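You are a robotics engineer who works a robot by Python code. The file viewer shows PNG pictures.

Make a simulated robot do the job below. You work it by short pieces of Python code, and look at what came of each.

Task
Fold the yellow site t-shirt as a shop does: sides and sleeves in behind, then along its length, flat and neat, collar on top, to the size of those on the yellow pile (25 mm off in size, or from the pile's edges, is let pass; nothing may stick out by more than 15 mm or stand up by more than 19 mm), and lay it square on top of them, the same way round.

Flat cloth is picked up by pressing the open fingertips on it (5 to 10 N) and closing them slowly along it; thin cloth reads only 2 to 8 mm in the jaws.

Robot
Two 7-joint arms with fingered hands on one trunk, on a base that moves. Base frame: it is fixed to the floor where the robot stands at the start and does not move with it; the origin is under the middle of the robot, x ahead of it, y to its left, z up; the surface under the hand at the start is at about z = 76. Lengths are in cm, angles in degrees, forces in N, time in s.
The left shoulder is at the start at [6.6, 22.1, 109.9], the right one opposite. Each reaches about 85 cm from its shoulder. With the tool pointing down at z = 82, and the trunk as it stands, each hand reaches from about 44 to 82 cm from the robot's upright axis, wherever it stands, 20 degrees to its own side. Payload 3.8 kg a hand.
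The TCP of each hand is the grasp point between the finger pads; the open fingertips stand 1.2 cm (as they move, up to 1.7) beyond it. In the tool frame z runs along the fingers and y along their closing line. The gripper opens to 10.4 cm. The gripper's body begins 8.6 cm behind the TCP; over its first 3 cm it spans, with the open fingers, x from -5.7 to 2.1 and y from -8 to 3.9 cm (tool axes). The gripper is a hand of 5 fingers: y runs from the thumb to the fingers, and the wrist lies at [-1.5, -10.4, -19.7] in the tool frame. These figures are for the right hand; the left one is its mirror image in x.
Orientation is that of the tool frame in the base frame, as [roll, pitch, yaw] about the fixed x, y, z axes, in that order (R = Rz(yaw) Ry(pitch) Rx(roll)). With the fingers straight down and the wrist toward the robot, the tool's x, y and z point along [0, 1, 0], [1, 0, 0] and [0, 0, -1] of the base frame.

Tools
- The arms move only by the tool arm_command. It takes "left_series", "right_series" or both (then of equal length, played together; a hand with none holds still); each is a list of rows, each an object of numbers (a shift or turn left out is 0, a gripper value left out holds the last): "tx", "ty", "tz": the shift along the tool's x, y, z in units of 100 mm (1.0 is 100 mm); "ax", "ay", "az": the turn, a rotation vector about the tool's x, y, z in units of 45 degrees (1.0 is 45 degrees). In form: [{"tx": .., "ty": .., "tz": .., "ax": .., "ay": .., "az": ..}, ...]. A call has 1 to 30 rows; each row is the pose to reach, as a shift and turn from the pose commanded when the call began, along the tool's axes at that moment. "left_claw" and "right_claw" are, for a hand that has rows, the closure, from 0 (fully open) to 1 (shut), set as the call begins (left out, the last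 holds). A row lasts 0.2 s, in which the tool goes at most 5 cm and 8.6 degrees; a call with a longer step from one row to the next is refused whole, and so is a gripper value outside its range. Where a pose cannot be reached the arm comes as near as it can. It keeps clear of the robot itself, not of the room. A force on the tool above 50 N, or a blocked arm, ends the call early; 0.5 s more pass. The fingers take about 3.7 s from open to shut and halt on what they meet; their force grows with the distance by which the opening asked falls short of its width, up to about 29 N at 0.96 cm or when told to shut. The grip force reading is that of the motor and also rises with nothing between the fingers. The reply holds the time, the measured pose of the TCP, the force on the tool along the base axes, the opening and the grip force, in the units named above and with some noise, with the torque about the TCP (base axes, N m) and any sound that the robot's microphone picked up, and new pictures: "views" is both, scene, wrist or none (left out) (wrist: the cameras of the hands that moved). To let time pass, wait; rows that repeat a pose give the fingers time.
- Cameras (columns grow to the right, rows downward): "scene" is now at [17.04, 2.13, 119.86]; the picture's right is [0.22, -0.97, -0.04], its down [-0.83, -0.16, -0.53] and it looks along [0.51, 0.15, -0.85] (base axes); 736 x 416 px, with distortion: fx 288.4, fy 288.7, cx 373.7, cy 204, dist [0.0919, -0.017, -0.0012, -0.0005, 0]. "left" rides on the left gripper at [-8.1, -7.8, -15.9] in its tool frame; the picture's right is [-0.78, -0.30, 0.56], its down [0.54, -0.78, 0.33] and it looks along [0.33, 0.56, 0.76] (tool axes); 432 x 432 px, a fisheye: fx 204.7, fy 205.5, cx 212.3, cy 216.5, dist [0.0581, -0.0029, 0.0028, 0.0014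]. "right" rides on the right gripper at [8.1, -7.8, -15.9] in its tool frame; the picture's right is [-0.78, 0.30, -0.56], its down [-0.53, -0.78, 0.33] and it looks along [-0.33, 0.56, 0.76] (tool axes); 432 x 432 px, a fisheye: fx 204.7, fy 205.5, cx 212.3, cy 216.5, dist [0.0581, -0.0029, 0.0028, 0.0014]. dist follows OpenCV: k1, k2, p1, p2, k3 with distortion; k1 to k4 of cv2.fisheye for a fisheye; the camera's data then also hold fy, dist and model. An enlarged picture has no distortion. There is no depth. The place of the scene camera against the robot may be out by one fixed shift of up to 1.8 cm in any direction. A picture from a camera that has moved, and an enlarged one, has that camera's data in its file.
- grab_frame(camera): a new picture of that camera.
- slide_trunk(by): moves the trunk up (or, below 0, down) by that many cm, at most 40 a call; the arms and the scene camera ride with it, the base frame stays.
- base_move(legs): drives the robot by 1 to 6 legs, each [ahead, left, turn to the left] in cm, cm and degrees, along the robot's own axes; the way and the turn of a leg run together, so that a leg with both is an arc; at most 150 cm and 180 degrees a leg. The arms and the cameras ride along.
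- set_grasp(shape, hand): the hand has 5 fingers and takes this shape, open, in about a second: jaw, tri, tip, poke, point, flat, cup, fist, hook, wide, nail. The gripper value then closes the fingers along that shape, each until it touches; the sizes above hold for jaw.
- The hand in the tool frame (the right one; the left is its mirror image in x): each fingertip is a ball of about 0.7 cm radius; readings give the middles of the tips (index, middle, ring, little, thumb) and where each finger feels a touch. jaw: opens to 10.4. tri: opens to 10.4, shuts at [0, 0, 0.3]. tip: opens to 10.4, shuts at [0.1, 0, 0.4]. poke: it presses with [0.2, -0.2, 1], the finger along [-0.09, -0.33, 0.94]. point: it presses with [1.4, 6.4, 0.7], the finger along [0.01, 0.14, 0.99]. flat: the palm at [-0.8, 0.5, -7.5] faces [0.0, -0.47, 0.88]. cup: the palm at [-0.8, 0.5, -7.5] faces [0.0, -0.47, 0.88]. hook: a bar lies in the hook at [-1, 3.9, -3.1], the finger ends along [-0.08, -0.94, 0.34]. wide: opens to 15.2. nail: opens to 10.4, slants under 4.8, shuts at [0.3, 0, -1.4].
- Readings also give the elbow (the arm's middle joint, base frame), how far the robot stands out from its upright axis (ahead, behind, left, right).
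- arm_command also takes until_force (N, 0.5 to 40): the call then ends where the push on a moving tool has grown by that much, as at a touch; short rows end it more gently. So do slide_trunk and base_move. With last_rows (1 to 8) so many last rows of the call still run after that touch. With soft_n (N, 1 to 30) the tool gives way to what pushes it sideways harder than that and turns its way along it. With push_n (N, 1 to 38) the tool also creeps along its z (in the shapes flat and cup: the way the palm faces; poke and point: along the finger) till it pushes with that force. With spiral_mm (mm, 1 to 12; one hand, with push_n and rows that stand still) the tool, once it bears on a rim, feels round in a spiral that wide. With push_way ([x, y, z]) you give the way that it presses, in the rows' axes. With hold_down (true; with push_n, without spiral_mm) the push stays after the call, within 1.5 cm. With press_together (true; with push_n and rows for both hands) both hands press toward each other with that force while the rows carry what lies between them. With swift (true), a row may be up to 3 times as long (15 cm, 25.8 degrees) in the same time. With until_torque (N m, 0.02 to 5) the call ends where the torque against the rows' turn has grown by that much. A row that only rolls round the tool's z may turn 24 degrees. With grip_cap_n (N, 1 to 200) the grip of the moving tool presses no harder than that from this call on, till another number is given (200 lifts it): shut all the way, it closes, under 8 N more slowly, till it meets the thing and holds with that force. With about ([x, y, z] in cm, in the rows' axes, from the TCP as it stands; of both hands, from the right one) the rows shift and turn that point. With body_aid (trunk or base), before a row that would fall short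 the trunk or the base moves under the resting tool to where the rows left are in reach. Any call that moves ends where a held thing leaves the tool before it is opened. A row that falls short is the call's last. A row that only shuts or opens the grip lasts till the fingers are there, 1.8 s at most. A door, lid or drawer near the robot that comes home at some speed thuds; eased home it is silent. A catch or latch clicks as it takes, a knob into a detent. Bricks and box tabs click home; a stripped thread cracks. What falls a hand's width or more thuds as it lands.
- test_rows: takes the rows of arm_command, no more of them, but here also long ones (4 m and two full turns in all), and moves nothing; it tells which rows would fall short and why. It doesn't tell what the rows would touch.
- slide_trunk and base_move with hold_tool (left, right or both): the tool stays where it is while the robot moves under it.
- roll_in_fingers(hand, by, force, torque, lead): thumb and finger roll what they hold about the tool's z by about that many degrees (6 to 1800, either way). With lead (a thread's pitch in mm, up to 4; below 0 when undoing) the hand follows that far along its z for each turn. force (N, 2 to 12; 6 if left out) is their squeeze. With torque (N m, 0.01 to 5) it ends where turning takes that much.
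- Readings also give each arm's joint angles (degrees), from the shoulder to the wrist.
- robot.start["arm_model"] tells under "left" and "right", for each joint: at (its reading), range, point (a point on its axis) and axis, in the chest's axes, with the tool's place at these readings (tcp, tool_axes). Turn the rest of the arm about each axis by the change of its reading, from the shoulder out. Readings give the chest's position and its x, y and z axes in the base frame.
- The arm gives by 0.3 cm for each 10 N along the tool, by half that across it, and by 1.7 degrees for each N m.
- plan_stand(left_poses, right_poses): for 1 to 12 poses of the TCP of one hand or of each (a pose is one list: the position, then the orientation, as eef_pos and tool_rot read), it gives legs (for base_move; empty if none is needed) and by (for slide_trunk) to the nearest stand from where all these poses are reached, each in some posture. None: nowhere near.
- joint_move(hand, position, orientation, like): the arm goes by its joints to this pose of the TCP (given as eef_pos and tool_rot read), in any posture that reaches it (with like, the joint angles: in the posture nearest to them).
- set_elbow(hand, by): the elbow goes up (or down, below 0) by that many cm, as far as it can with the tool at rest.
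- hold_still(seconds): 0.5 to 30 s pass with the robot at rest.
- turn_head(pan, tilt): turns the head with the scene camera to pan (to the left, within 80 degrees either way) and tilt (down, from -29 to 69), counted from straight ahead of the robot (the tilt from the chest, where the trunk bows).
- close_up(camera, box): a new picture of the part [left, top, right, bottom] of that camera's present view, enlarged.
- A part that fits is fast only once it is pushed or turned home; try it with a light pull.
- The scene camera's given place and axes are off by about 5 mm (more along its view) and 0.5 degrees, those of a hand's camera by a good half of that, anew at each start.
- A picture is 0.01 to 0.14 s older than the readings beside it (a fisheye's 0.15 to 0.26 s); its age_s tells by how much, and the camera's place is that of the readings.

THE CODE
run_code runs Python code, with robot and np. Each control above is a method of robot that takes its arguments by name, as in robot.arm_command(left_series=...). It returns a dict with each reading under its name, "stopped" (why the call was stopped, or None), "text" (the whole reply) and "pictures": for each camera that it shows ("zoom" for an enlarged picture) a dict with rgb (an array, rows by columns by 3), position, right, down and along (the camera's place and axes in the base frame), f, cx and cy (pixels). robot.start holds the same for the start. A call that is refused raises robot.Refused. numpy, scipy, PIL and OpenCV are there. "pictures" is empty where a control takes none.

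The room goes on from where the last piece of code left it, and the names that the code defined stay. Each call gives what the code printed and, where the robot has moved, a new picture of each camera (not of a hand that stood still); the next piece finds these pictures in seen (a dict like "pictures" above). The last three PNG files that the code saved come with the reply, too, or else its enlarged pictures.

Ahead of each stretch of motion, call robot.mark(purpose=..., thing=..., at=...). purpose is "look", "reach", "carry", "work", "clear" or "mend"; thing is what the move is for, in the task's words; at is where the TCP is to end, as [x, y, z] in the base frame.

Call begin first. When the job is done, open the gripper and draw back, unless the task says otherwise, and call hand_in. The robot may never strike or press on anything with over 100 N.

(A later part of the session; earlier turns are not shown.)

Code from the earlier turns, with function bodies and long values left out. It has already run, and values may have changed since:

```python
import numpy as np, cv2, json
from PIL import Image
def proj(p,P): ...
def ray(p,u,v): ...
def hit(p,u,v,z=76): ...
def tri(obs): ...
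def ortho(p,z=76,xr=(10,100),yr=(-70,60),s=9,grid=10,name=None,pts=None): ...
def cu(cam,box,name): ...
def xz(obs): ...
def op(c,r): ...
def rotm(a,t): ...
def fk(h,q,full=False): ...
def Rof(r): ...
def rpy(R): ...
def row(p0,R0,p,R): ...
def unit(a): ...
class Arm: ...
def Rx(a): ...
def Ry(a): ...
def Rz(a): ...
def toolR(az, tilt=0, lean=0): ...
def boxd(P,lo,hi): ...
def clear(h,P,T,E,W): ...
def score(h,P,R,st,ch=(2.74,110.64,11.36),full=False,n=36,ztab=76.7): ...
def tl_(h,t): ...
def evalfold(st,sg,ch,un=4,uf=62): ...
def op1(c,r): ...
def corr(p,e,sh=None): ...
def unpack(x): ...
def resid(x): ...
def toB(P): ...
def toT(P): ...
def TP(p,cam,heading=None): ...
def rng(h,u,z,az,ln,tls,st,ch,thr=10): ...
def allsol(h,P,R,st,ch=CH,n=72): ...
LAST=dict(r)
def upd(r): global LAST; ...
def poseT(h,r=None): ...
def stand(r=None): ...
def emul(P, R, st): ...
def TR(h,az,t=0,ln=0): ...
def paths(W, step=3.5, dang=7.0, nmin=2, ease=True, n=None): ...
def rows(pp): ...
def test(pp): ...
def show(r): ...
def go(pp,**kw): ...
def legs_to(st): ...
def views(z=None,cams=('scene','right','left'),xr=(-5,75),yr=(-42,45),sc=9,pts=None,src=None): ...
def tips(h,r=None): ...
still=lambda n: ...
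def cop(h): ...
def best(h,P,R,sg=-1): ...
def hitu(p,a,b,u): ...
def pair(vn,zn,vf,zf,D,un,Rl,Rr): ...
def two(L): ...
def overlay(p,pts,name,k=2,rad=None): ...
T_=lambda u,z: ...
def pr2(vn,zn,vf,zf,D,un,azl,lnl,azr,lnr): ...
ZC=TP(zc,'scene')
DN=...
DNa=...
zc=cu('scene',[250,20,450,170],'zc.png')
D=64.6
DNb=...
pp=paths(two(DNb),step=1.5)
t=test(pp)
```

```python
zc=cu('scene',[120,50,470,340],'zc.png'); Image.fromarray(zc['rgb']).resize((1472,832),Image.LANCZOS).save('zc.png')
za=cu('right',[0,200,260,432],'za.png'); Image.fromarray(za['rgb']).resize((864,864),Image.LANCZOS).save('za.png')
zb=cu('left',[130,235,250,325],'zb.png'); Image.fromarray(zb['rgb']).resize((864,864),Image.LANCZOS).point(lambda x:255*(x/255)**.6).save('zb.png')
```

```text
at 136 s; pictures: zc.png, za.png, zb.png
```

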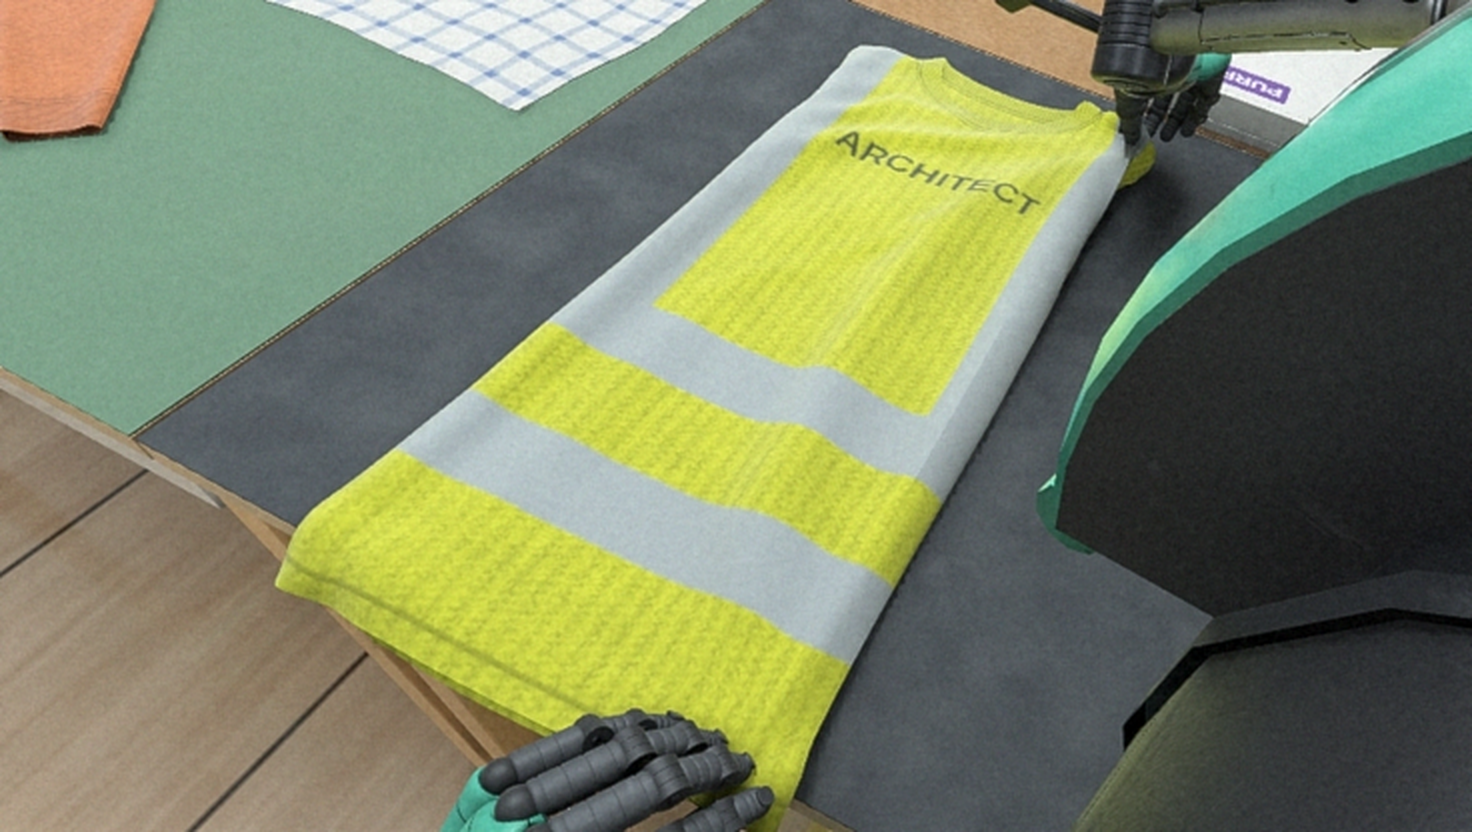

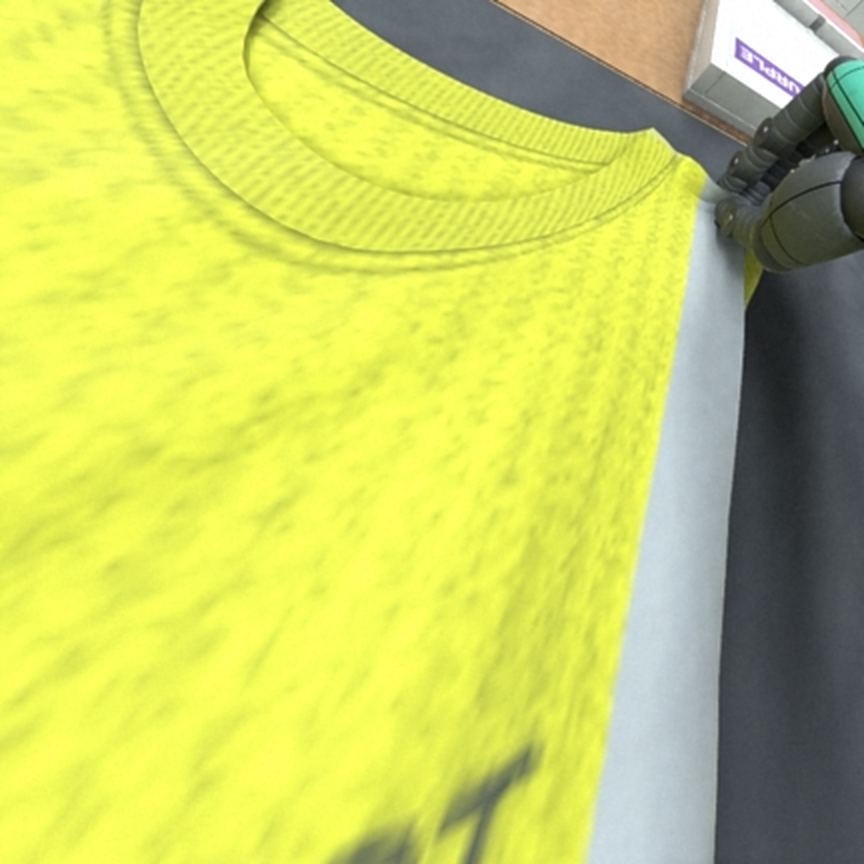

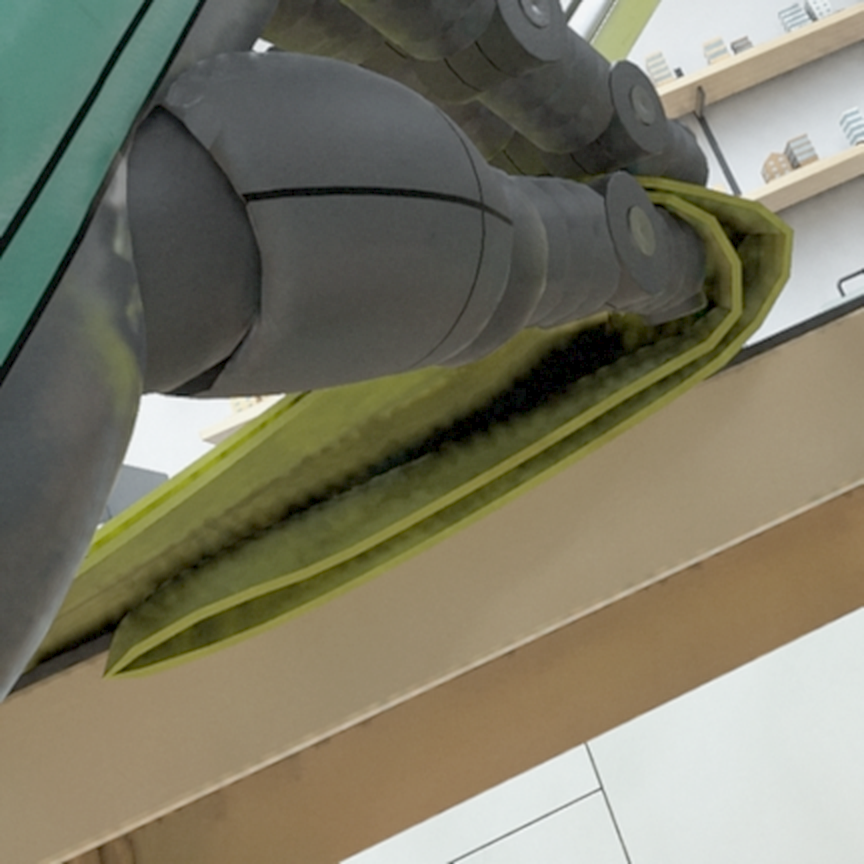

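```python
PL,RLn=poseT('left'); PR,RRn=poseT('right')
pp={'left':[(PL+d,RLn) for d in np.array([[-.1,-.15,-.1],[-.2,-.3,-.2],[-.3,-.4,-.3],[-.3,-.4,-.4]])],'right':[(PR+d,RRn) for d in np.array([[0,-.3,0],[0,-.7,-.1],[0,-1.0,-.3],[0,-1.1,-.5]])]}
r=go(pp,views='none')
PL,RLn=poseT('left'); PR,RRn=poseT('right')
robot.mark(purpose='clear',thing='yellow t-shirt, right fold',at=toB(PR+[0,0,8]).round(1).tolist())
pp={'left':[(PL+[-.1*k,0,.08*k],RLn) for k in(1,2,3,4,5)],'right':[(PR+d,RRn) for d in np.array([[0,0,0],[.1,0,0],[.3,0,.1],[.5,0,.25],[.7,0,.4]])]}
r=go(pp,left_claw=0.86,right_claw=0.78,views='none')
# candidate poses for the length fold, from a stand facing the table
for uc in(-26,-30,-34):
    st=(uc,0,0); print(uc)
    for nm,P,t,ln in(('pick',[31,13,77.5],0,5),('top',[36,13,118],0,35),('top',[36,13,118],25,35),('mid',[20,13,100],0,25),('end',[4,13,82],0,25)):
        print('  ',nm,best('left',P,TR('left',-90,t,ln)),'|',best('right',[P[0],-P[1],P[2]],TR('right',90,t,ln)))
```

```text
t 137.5 stopped: None stand [-21.6 -19.3  74.1] chest 110.56
  left [-1.78 -1.35 77.28] z-axis [ 0.85 -0.49 -0.21] F [1.  0.5 0.6] gap 0.0 grip 11.2 q [   6.   15.  -44.   92.  130.  -70. -115.]
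  right [62.96 -1.52 78.71] z-axis [ 0.34 -0.03 -0.94] F [-1.2  0.4  0.9] gap 0.0 grip 10.7 q [ 50.  94. -70.  83.  30. -57. 107.]
   left joints allow a turn about the tool's z of : [100.0, -120.0]
   right joints allow a turn about the tool's z of : [80.0, -50.0]
t 139.1 stopped: None stand [-21.6 -19.3  74.1] chest 110.56
  left [-2.31 -1.4  77.6 ] z-axis [ 0.85 -0.49 -0.21] F [-0.1  0.4  0.3] gap 1.46 grip 0.0 q [   6.   16.  -44.   94.  130.  -69. -114.]
  right [63.73 -1.54 79.19] z-axis [ 0.34 -0.03 -0.94] F [-0.2 -0.1  0.6] gap 2.23 grip 0.0 q [ 51.  93. -69.  81.  30. -56. 105.]
   left joints allow a turn about the tool's z of : [100.0, -120.0]
   right joints allow a turn about the tool's z of : [80.0, -50.0]
-26
   pick [ 78.  41. -77.  72. 114. -65. -72.] E[  3.  39. 101.] mg 50 cl 16.6 | [ 78.  41. -77.  72. 114. -65. -71.] E[  3. -39. 101.] mg 50 cl 16.7
   top [109.  27. -57.  37. 135. -93. -63.] E[  7.  33. 115.] mg 21 cl 13.6 | [110.  28. -63.  37. 140. -92. -65.] E[  7. -33. 115.] mg 21 cl 13.7
   top [ 89.  40. -37.  77. 114. -70. -58.] E[  4.  40. 107.] mg 45 cl 17.0 | [ 89.  40. -37.  77. 114. -70. -58.] E[  4. -40. 107.] mg 45 cl 17.1
   mid [ 57.  54. -28. 106. 120. -77. -49.] E[-5. 45. 99.] mg 38 cl 19.4 | [ 61.  58. -34. 107. 124. -74. -51.] E[ -5. -46. 101.] mg 37 cl 20.0
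   end [-20.  94.  -0. 134. 146. -36. -95.] E[-16.  51. 110.] mg 10 cl 12.4 | [ -26.  132.   -7.  134. -144.  -37. -154.] E[ -5. -44. 124.] mg 10 cl 12.4
-30
   pick [ 74.  29. -61.  56. 103. -75. -76.] E[ 1. 34. 99.] mg 40 cl 14.5 | [ 85.  32. -84.  56. 122. -67. -79.] E[  2. -35. 103.] mg 40 cl 15.2
   top None | None
   top [ 97.  37. -47.  63. 120. -69. -66.] E[  1.  38. 110.] mg 44 cl 16.1 | [ 97.  37. -46.  63. 120. -69. -66.] E[  1. -38. 110.] mg 44 cl 16.1
   mid [ 69.  53. -42.  96. 124. -76. -54.] E[ -6.  44. 102.] mg 39 cl 19.2 | [ 69.  53. -42.  96. 124. -76. -54.] E[ -6. -44. 102.] mg 39 cl 19.2
   end [  2.  25.   7. 126.  89. -94. -63.] E[-25.  35.  83.] mg 18 cl 11.9 | [ 83.  84. -99. 126. 142. -41. -89.] E[-18. -51. 108.] mg 18 cl 15.1
-34
   pick [  99.   -9.  131.   29.  -85.  -83. -115.] E[  2.  20. 107.] mg 13 cl 8.9 | [  93.   18. -106.   30.  146.  -71.  -93.] E[  1. -28. 105.] mg 14 cl 12.4
   top None | None
   top [ 96.  15. -10.  43.  84. -87. -72.] E[  1.  29. 110.] mg 27 cl 12.4 | [107.  30. -61.  43. 132. -70. -77.] E[ -1. -35. 114.] mg 27 cl 14.3
   mid [ 76.  48. -47.  85. 124. -78. -58.] E[ -7.  42. 103.] mg 37 cl 18.3 | [ 76.  48. -47.  85. 124. -78. -58.] E[ -7. -42. 103.] mg 37 cl 18.3
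   end [ 10.  35.  -1. 118.  95. -86. -63.] E[-25.  39.  86.] mg 26 cl 14.7 | [ 65.  77. -77. 118. 138. -45. -84.] E[-20. -50. 105.] mg 26 cl 18.1
at 139 s; pictures: scene, right, left
```

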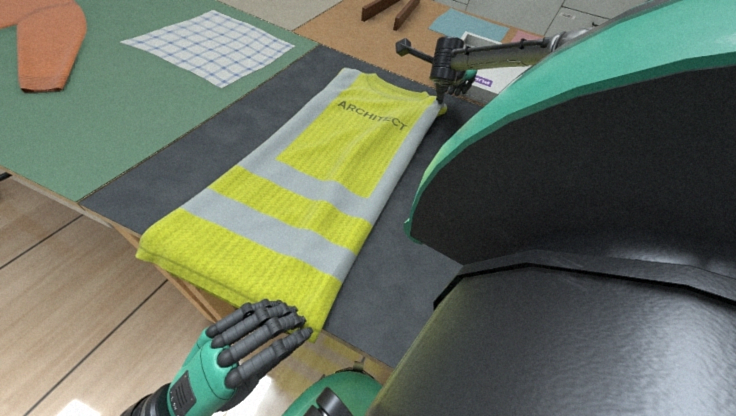

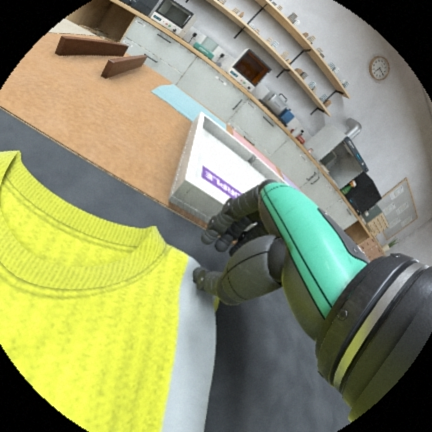

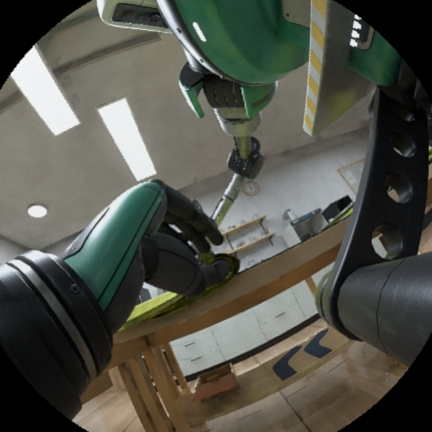

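```python
ST3=(-29,6,0)
PL,RLn=poseT('left'); PR,RRn=poseT('right')
RL3=TR('left',-90,3,5); RR3=TR('right',90,3,5)
eL=emul([30,28,90],RL3,ST3); eR=emul([30,-2,90],RR3,ST3); print(eL[0],eR[0])
pp=paths({'left':[(PL+[-4,1.8,.3],RLn),([-13,12,81],TR('left',-26,0,60)),([-22,30,87],TR('left',-20,0,30)),eL],
          'right':[(PR+[0.3,0,3],RRn),([53,6,90],TR('right',35,0,15)),([28,22,92],TR('right',100,0,10)),eR]},step=3.6,dang=7.6)
t=test(pp); print(len(pp['left']),t)
```

```text
[-26.58978265  43.45407581  90.        ] [ 2.26245663 35.23529925 90.        ]
26 every row is in reach
at 139 s; pictures: scene
```

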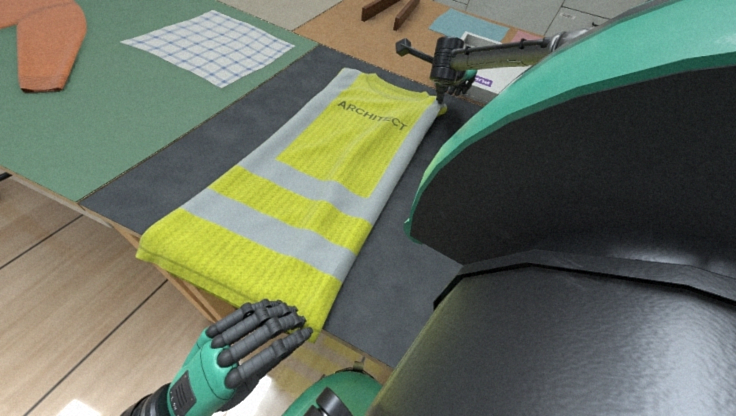

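```python
pre={'left':[(PL+np.array([-4,1.8,.3])*k,RLn) for k in(.12,.3,.55)],'right':[(PR+np.array([.3,0,3])*k,RRn) for k in(.15,.35,.6)]}
for h in pp:
    P0_=poseT(h)[0]; d0=np.linalg.norm(pre[h][-1][0]-P0_)
keep=[i for i,(P,R) in enumerate(pp['left']) if np.linalg.norm(P-PL)>3.2][0]
pp2={h:pre[h]+pp[h][keep:] for h in pp}; t=test(pp2); print(keep,len(pp2['left']),t); assert 'every row' in t
robot.mark(purpose='reach',thing='yellow t-shirt, side edges at mid length',at=toB([30,-2,90]).round(1).tolist())
r=go(pp2,views='none')
def arc_to(st):
    n=stand(); th=np.radians(st[2]-n[2]); d=Rz(-n[2])[:2,:2]@(np.array(st[:2])-n[:2]); sc=1 if abs(th)<1e-3 else np.sin(th/2)/(th/2)
    a=Rz(-np.degrees(th)/2)[:2,:2]@d/sc; return [[float(a[0]),float(a[1]),float(np.degrees(th))]]
L=arc_to((-29,6,-1)); print(L)
r=upd(robot.base_move(legs=L)); show(r)
r=upd(robot.turn_head(pan=0,tilt=42)); show(r)
```

```text
1 28 every row is in reach
t 145.2 stopped: None stand [-21.6 -19.3  74.1] chest 110.63
  left [-26.66  43.4   90.08] z-axis [ 0.1   0.03 -0.99] F [-0.1 -0.   0.4] gap 1.45 grip 0.0 q [ 73.  42. -43.  72. 100. -90. -69.]
  right [ 2.27 35.39 90.02] z-axis [-0.07  0.07 -1.  ] F [ 0.2 -0.5  0.2] gap 2.23 grip 0.0 q [ 78.  32. -53.  76.  96. -80. -55.]
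   left joints allow a turn about the tool's z of : [90.0, -240.0]
   right joints allow a turn about the tool's z of : [230.0, -60.0]
[[9.815172581081583, 26.61140607184414, -75.1]]
t 148.8 stopped: None stand [-29.5   6.6   0.4] chest 110.63
  left [29.02 28.9  90.14] z-axis [ 0.06 -0.09 -0.99] F [ 0.1 -0.3  0.2] gap 1.45 grip 0.0 q [ 73.  42. -42.  72. 100. -90. -69.]
  right [29.4  -1.28 90.  ] z-axis [ 0.05  0.09 -1.  ] F [-0.3 -0.2  0.2] gap 2.23 grip 0.1 q [ 77.  32. -53.  76.  96. -80. -55.]
t 150.4 stopped: None stand [-29.5   6.6   0.5] chest 110.63
  left [29.03 28.93 90.12] z-axis [ 0.06 -0.09 -0.99] F [ 0.1 -0.2  0.3] gap 1.45 grip 0.0 q [ 73.  42. -42.  72. 100. -90. -69.]
  right [29.42 -1.23 89.98] z-axis [ 0.05  0.09 -1.  ] F [-0.2  0.1  0.3] gap 2.23 grip 0.0 q [ 77.  32. -53.  76.  96. -80. -55.]
at 150 s; pictures: scene, right, left
```

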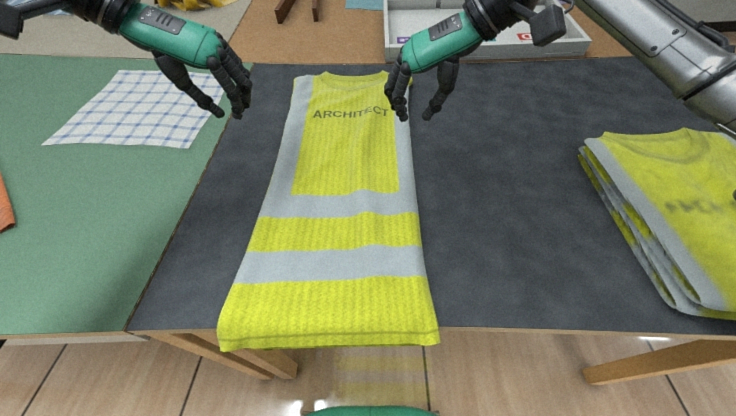

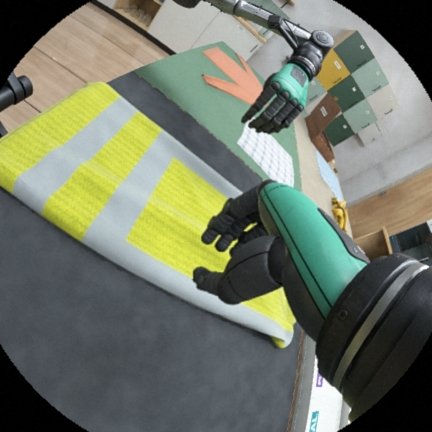

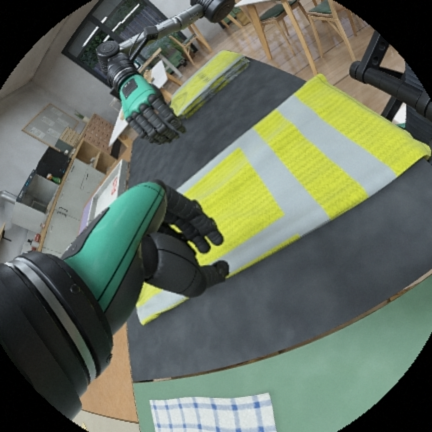

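```python
V3=dict(seen)
zc=cu('scene',[170,50,560,370],'zc.png')
A=[np.array(ortho(TP(p,cm),z=z,xr=(-6,72),yr=(-8,34),s=11,grid=5)) for p,cm,z in((V3['scene'],'scene',77.3),(V3['left'],'left',76.7),(V3['right'],'right',77.3))]
Image.fromarray(np.hstack(A)).save('o0.png')
za=cu('right',[60,170,300,360],'za.png'); Image.fromarray(za['rgb']).resize((864,864),Image.LANCZOS).save('za.png')
```

```text
at 150 s; pictures: zc.png, o0.png, za.png
```

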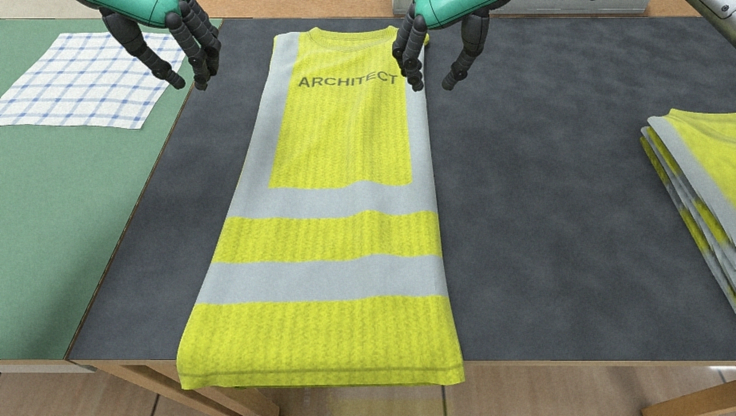

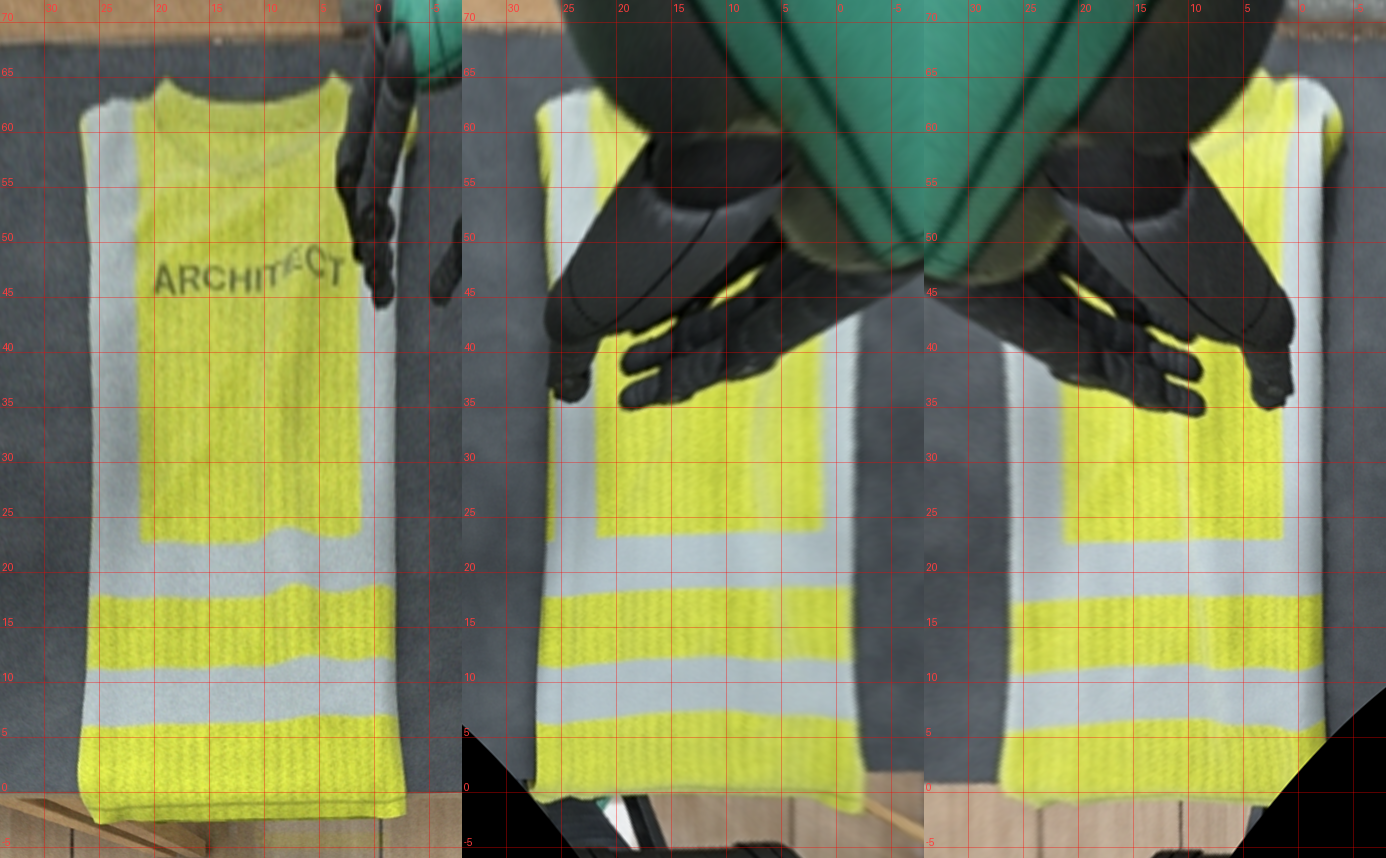

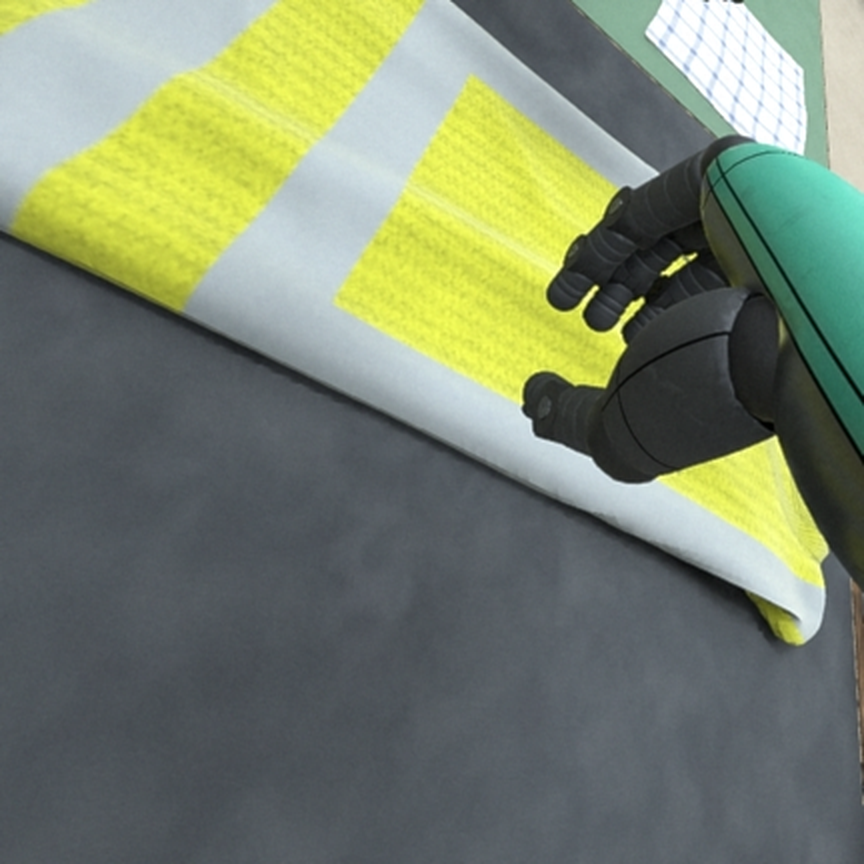

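```python
RL3=TR('left',-90,2,2.5); RR3=TR('right',90,2,2.5)
UM=31.3
pp=paths({'left':[([UM+.3,25.3,83],RL3),([UM+.3,25.1,80.3],RL3)],'right':[([UM,-1.0,83],RR3),([UM,-0.9,80.8],RR3)]},step=2); t=test(pp); print(len(pp['left']),t); assert 'every row' in t
robot.mark(purpose='reach',thing='yellow t-shirt, side edges at mid length',at=toB([UM,-0.9,77.6]).round(1).tolist())
r=go(pp,left_claw=0.62,right_claw=0.62,views='wrist'); pc=r['pictures']
A=[np.array(ortho(TP(pc[cm],cm),z=z,xr=(15,42),yr=yr,s=24,grid=5,pts=tips(cm))) for cm,z,yr in(('left',76.6,(12,34)),('right',77.2,(-10,12)))]
Image.fromarray(np.hstack(A)).save('o0.png'); print(tips('left').round(2),tips('right').round(2))
```

```text
8 every row is in reach
t 152.4 stopped: None stand [-29.5   6.6   0.5] chest 110.63
  left [31.63 25.07 80.29] z-axis [ 0.03 -0.05 -1.  ] F [ 0.2 -0.1  0.2] gap 3.83 grip 0.0 q [ 70.  32. -47.  58.  93. -84. -76.]
  right [31.31 -0.86 80.84] z-axis [ 0.03  0.05 -1.  ] F [0.1 0.  0.7] gap 3.77 grip 0.1 q [ 73.  26. -56.  64.  92. -75. -64.]
   left joints allow a turn about the tool's z of : [30.0, -220.0]
   right joints allow a turn about the tool's z of : [200.0, -40.0]
[[31.08 22.31 80.03]
 [32.74 22.4  80.07]
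 [34.41 22.36 80.53]
 [35.9  22.29 81.77]
 [31.63 27.79 79.87]] [[30.66  1.75 80.56]
 [32.42  1.88 80.66]
 [34.05  1.84 81.04]
 [35.52  1.91 82.31]
 [31.29 -3.58 80.4 ]]
at 152 s; pictures: scene, right, left, o0.png
```

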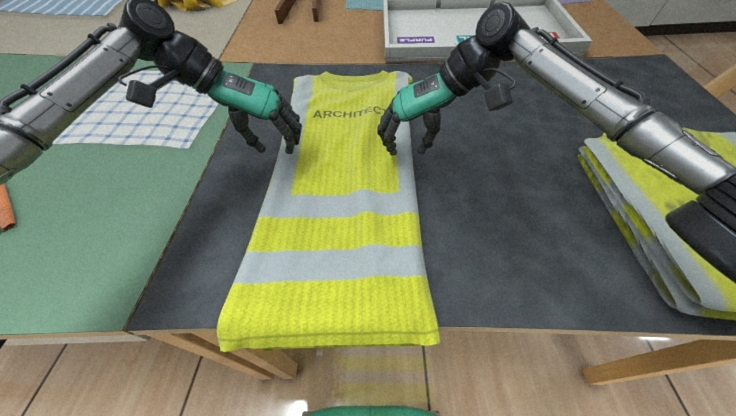

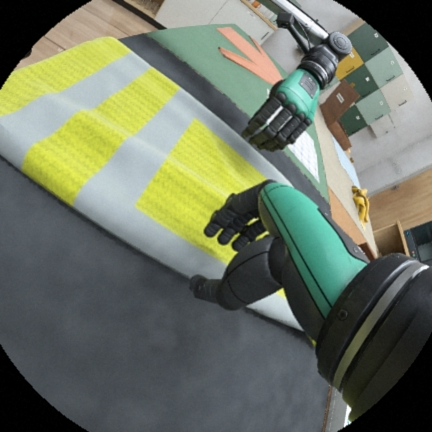

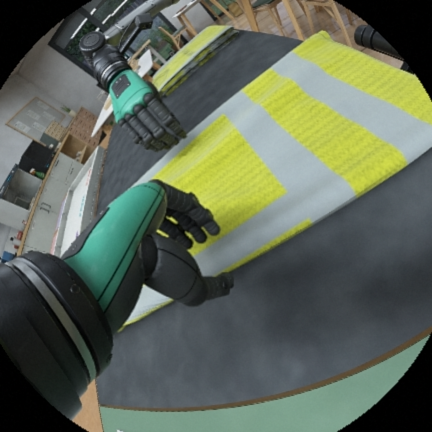

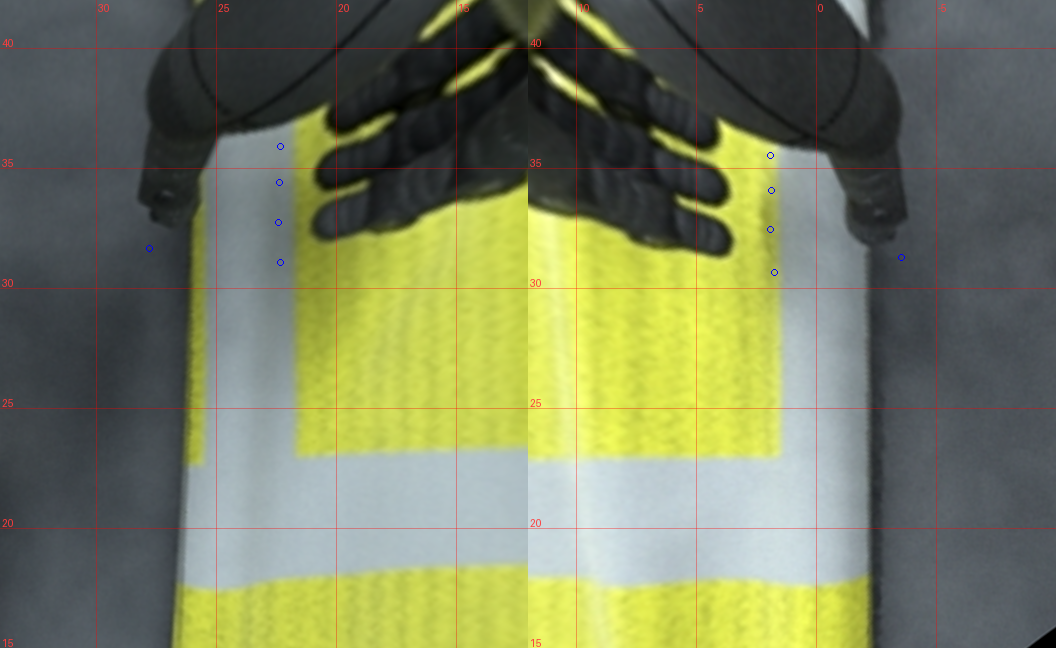

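```python
pp=paths({'left':[([31.35,25.05,77.7],RL3)],'right':[([31.3,-1.05,78.3],RR3)]},n=3)
r=go(pp,views='none')
r=upd(robot.arm_command(left_series=still(6),right_series=still(6),push_n=6,views='none')); show(r); print(cop('left'),cop('right'))
za=cu('left',[160,190,280,310],'za.png'); zb=cu('right',[150,200,270,320],'zb.png')
```

```text
t 153.6 stopped: None stand [-29.5   6.6   0.5] chest 110.63
  left [31.32 25.08 77.69] z-axis [ 0.03 -0.05 -1.  ] F [ 0.5 -0.1  0.6] gap 3.83 grip 0.0 q [ 68.  31. -47.  58.  92. -82. -78.]
  right [31.33 -1.07 78.28] z-axis [ 0.03  0.05 -1.  ] F [ 0.1 -0.1  0.3] gap 3.77 grip 0.1 q [ 71.  25. -56.  62.  92. -74. -67.]
   left joints allow a turn about the tool's z of : [30.0, -220.0]
   right joints allow a turn about the tool's z of : [200.0, -30.0]
t 155.1 stopped: None stand [-29.5   6.6   0.5] chest 110.64
  left [31.34 25.07 77.1 ] z-axis [ 0.04 -0.05 -1.  ] F [0.2 0.5 5.7] gap 3.94 grip 0.0 q [ 68.  31. -47.  57.  92. -81. -79.]
  right [31.31 -1.01 77.66] z-axis [ 0.04  0.05 -1.  ] F [-0.1 -0.8  5.9] gap 3.88 grip 0.1 q [ 70.  25. -56.  61.  92. -73. -68.]
   left_mean force : [0.11, 0.24, 2.51]
   left_touch : [None, None, None, None, [-0.31, -3.13, 1.25]]
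   right_mean force : [-0.07, -0.32, 2.29]
   left joints allow a turn about the tool's z of : [30.0, -220.0]
   right joints allow a turn about the tool's z of : [200.0, -30.0]
[-0.4  0.6] [0.2 2.3]
at 155 s; pictures: scene, right, left, za.png, zb.png
```

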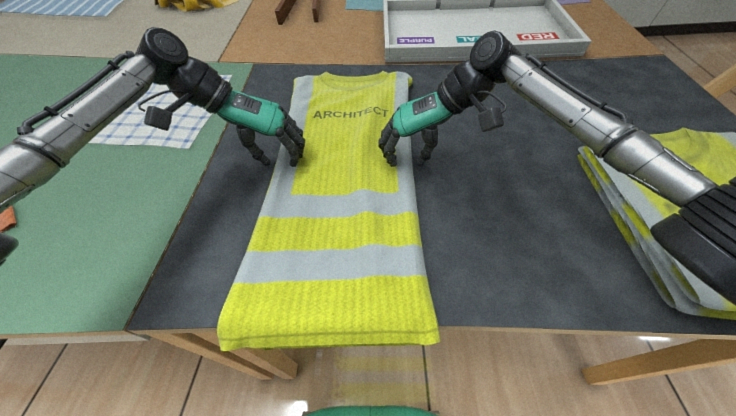

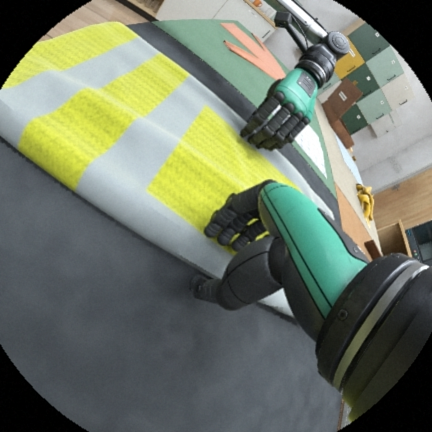

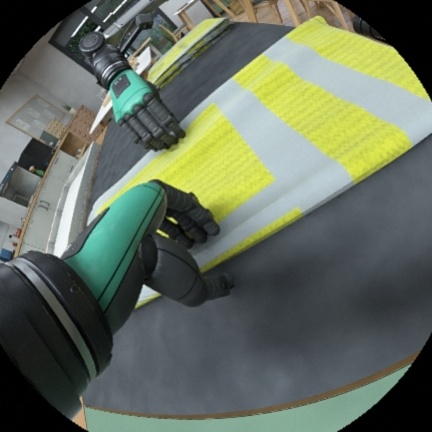

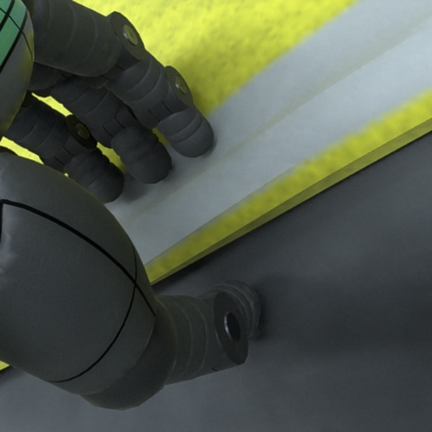

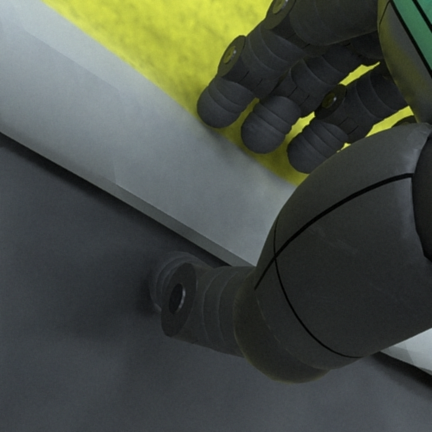

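```python
le=[2,2.7,3.2,3.8,4.5,5.2,6,7,8,8.7,9,9,9,9]; ty=[0,.05,.2,.35,.5,.65,.8,.95,1.05,1.1,1.1,1.1,1.1,1.1]
robot.mark(purpose='work',thing='yellow t-shirt, pinch both side edges at mid length',at=LAST['right_eef_pos'])
r=upd(robot.arm_command(left_series=[dict(ax=-(a-.7)/45,ty=b/10) for a,b in zip(le,ty)],right_series=[dict(ax=-(a+.7)/45,ty=b/10) for a,b in zip(le,ty)],left_claw=1,right_claw=1,push_n=5,grip_cap_n=6,views='none')); show(r)
print(cop('left'),cop('right'),LAST['left_fingertips'],LAST['right_fingertips'])
za=cu('left',[170,200,270,300],'za.png'); zb=cu('right',[160,205,260,305],'zb.png'); zc=cu('scene',[240,110,460,220],'zc.png')
```

```text
t 158.6 stopped: None stand [-29.5   6.6   0.5] chest 110.63
  left [31.35 24.01 77.28] z-axis [ 0.04 -0.18 -0.98] F [0.6 1.6 4. ] gap 0.0 grip 5.9 q [ 66.  30. -43.  54.  97. -81. -84.]
  right [31.25  0.01 77.88] z-axis [ 0.04  0.21 -0.98] F [-0.5 -1.3  4.5] gap 0.0 grip 5.9 q [ 67.  25. -51.  60.  97. -72. -74.]
   left_mean force : [0.7, 1.52, 4.36]
   left_touch : [None, None, None, None, [-0.31, -1.65, 1.29]]
   right_mean force : [-1.08, -1.3, 4.67]
   right_touch : [None, None, None, None, [0.36, -1.59, 1.33]]
   left joints allow a turn about the tool's z of : [30.0, -220.0]
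   right joints allow a turn about the tool's z of : [210.0, -30.0]
[-0.  2.] [ 0.4 -1.1] [[-0.65, 0.14, 0.42], [1.21, 0.24, 0.49], [2.81, -0.14, 0.13], [4.21, 0.16, -1.25], [0.0, -1.23, 0.36]] [[0.67, 0.2, 0.4], [-1.07, 0.26, 0.45], [-2.78, -0.07, 0.07], [-4.34, 0.27, -1.15], [0.04, -1.15, 0.4]]
at 159 s; pictures: scene, right, left, za.png, zb.png, zc.png
```

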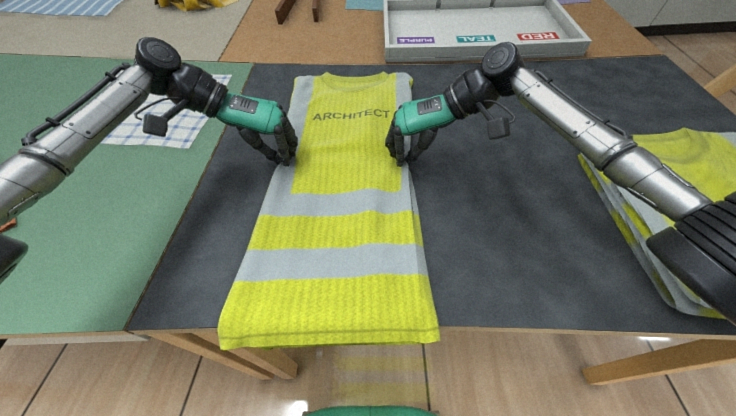

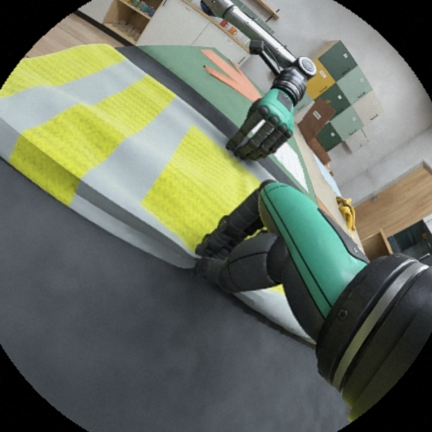

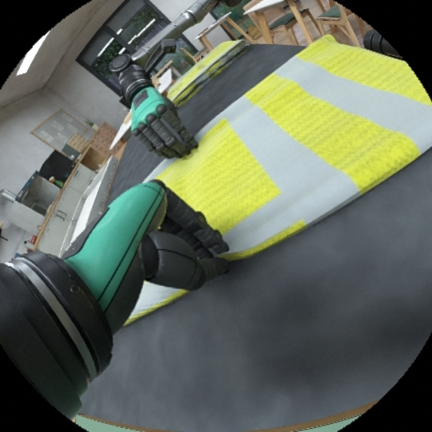

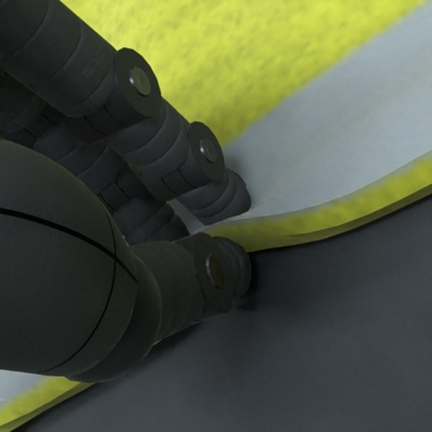

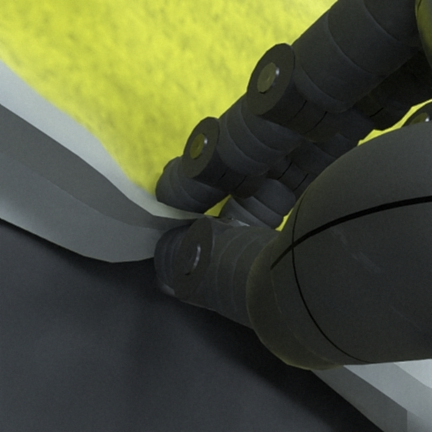

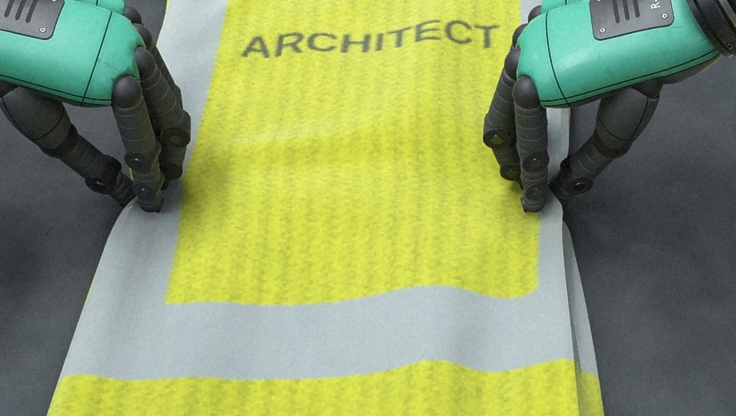

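```python
def sym(u,vc,z,w,t,ln,dz=.6,du=0): return (np.array([u+du,vc+w/2,z]),TR('left',-90,t,ln)),(np.array([u,vc-w/2,z+dz]),TR('right',90,t,ln))
pp=paths(two([sym(31.5,12,79,24.2,2,14),sym(33,12,84.5,25.2,3,22)]),step=1.3); t=test(pp); print(len(pp['left']),t); assert 'every row' in t
robot.mark(purpose='work',thing='yellow t-shirt, fold along its length',at=toB([36,-0.7,119]).round(1).tolist())
r=go(pp,grip_cap_n=11,views='none'); print(LAST['left_fingertips'],LAST['right_fingertips'])
za=cu('left',[110,170,340,400],'za.png'); zb=cu('right',[90,170,320,400],'zb.png')
Image.fromarray(np.hstack([za['rgb'],zb['rgb']])).resize((1500,750),Image.LANCZOS).point(lambda x:255*(x/255)**.7).save('za.png')
zc=cu('scene',[200,50,500,360],'zb.png')
```

```text
8 every row is in reach
t 160.6 stopped: None stand [-29.5   6.6   0.5] chest 110.62
  left [33.   24.51 84.29] z-axis [ 0.05 -0.37 -0.93] F [ 0.3 -0.3 -0.2] gap 0.0 grip 11.1 q [ 70.  28. -36.  47. 104. -88. -86.]
  right [33.13 -0.63 84.87] z-axis [ 0.04  0.38 -0.93] F [-0.3  0.4  0. ] gap 0.0 grip 10.7 q [ 69.  24. -43.  56. 104. -77. -76.]
   left joints allow a turn about the tool's z of : [20.0, -230.0]
   right joints allow a turn about the tool's z of : [210.0, -30.0]
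[[-0.77, 0.25, 0.41], [1.06, 0.16, 0.54], [2.81, -0.14, 0.13], [4.21, 0.16, -1.25], [-0.02, -1.04, 0.38]] [[0.63, 0.43, 0.45], [-1.1, 0.29, 0.37], [-2.78, -0.07, 0.07], [-4.34, 0.27, -1.15], [-0.03, -1.02, 0.36]]
at 161 s; pictures: scene, right, left, za.png, zb.png
```

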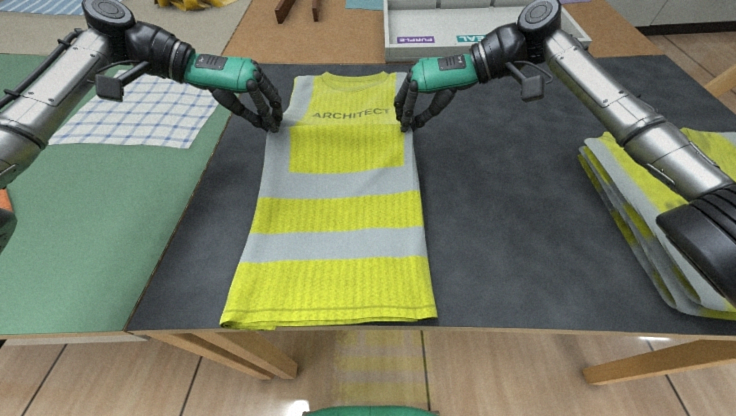

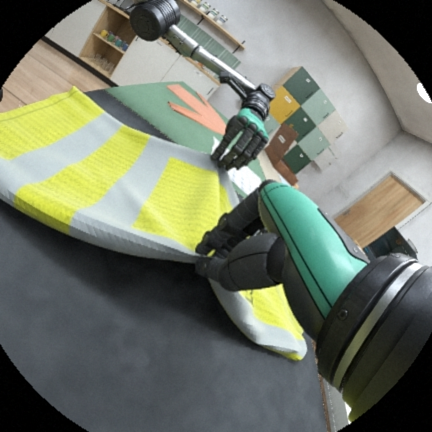

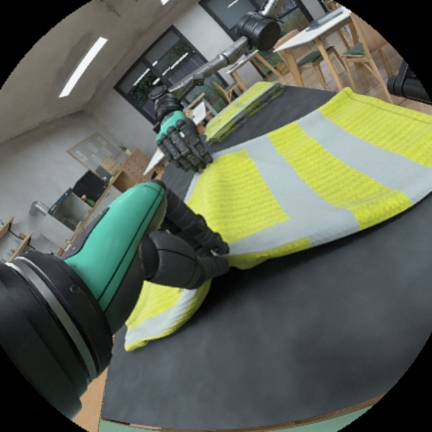

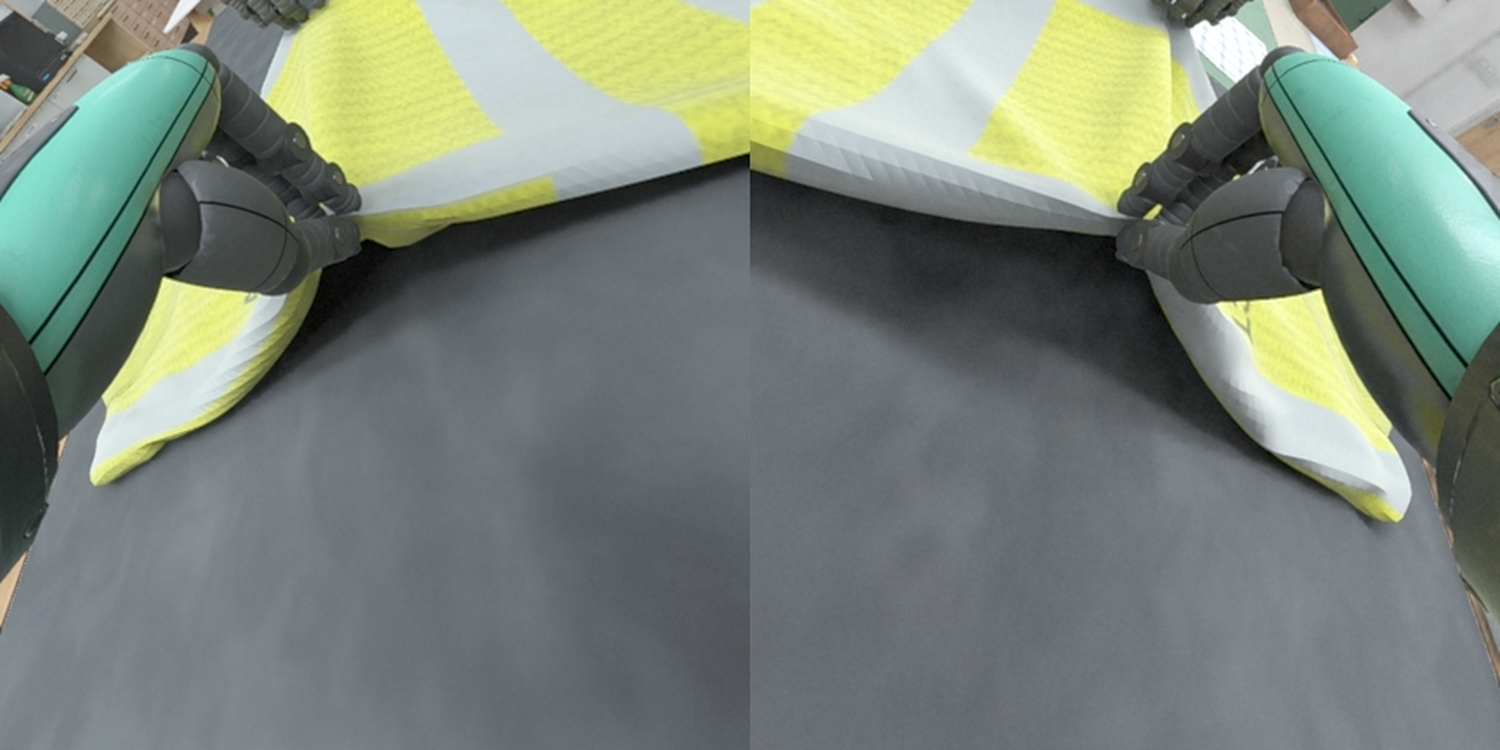

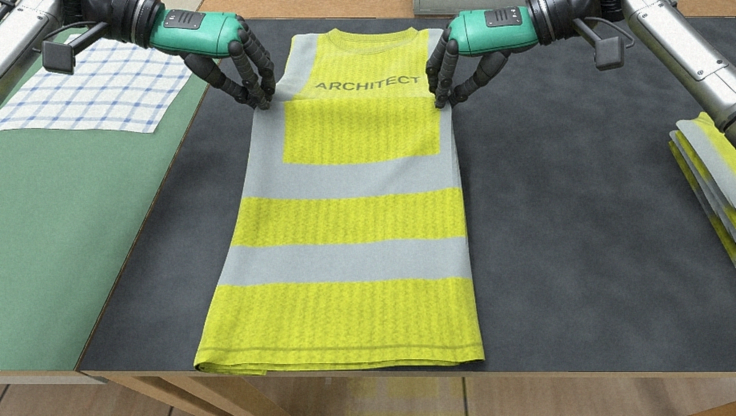

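```python
Wp=[sym(36,12,95,25.9,12,26),sym(37.5,12,107,26.1,20,28),sym(36,12,121,26.1,28,30)]
pp=paths(two(Wp),step=1.9); t=test(pp); print(len(pp['left']),t); assert 'every row' in t
r=go(pp,views='none'); print(LAST['left_fingertips'],LAST['right_fingertips'])
za=cu('left',[60,170,320,430],'za.png'); zb=cu('right',[100,170,360,430],'zb.png')
Image.fromarray(np.hstack([za['rgb'],zb['rgb']])).resize((1500,750),Image.LANCZOS).point(lambda x:255*(x/255)**.7).save('za.png')
zc=cu('scene',[200,0,500,200],'zb.png')
```

```text
22 every row is in reach
t 166.6 stopped: None stand [-29.5   6.6   0.5] chest 110.65
  left [ 35.87  25.33 120.91] z-axis [ 0.47 -0.45 -0.76] F [ 0.4 -0.6 -0.7] gap 0.0 grip 11.0 q [ 97.  32. -28.  58. 103. -84. -66.]
  right [ 35.85  -1.07 121.68] z-axis [ 0.47  0.44 -0.76] F [-0.2  0.5 -0.8] gap 0.0 grip 10.9 q [ 97.  27. -35.  66. 100. -73. -56.]
   left joints allow a turn about the tool's z of : [30.0, -210.0]
   right joints allow a turn about the tool's z of : [190.0, -40.0]
[[-0.77, 0.25, 0.41], [1.19, 0.13, 0.33], [2.81, -0.14, 0.13], [4.21, 0.16, -1.25], [0.04, -1.08, 0.4]] [[0.63, 0.43, 0.45], [-1.08, 0.29, 0.53], [-2.78, -0.07, 0.07], [-4.34, 0.27, -1.15], [-0.03, -1.02, 0.36]]
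at 168 s; pictures: scene, right, left, za.png, zb.png
```

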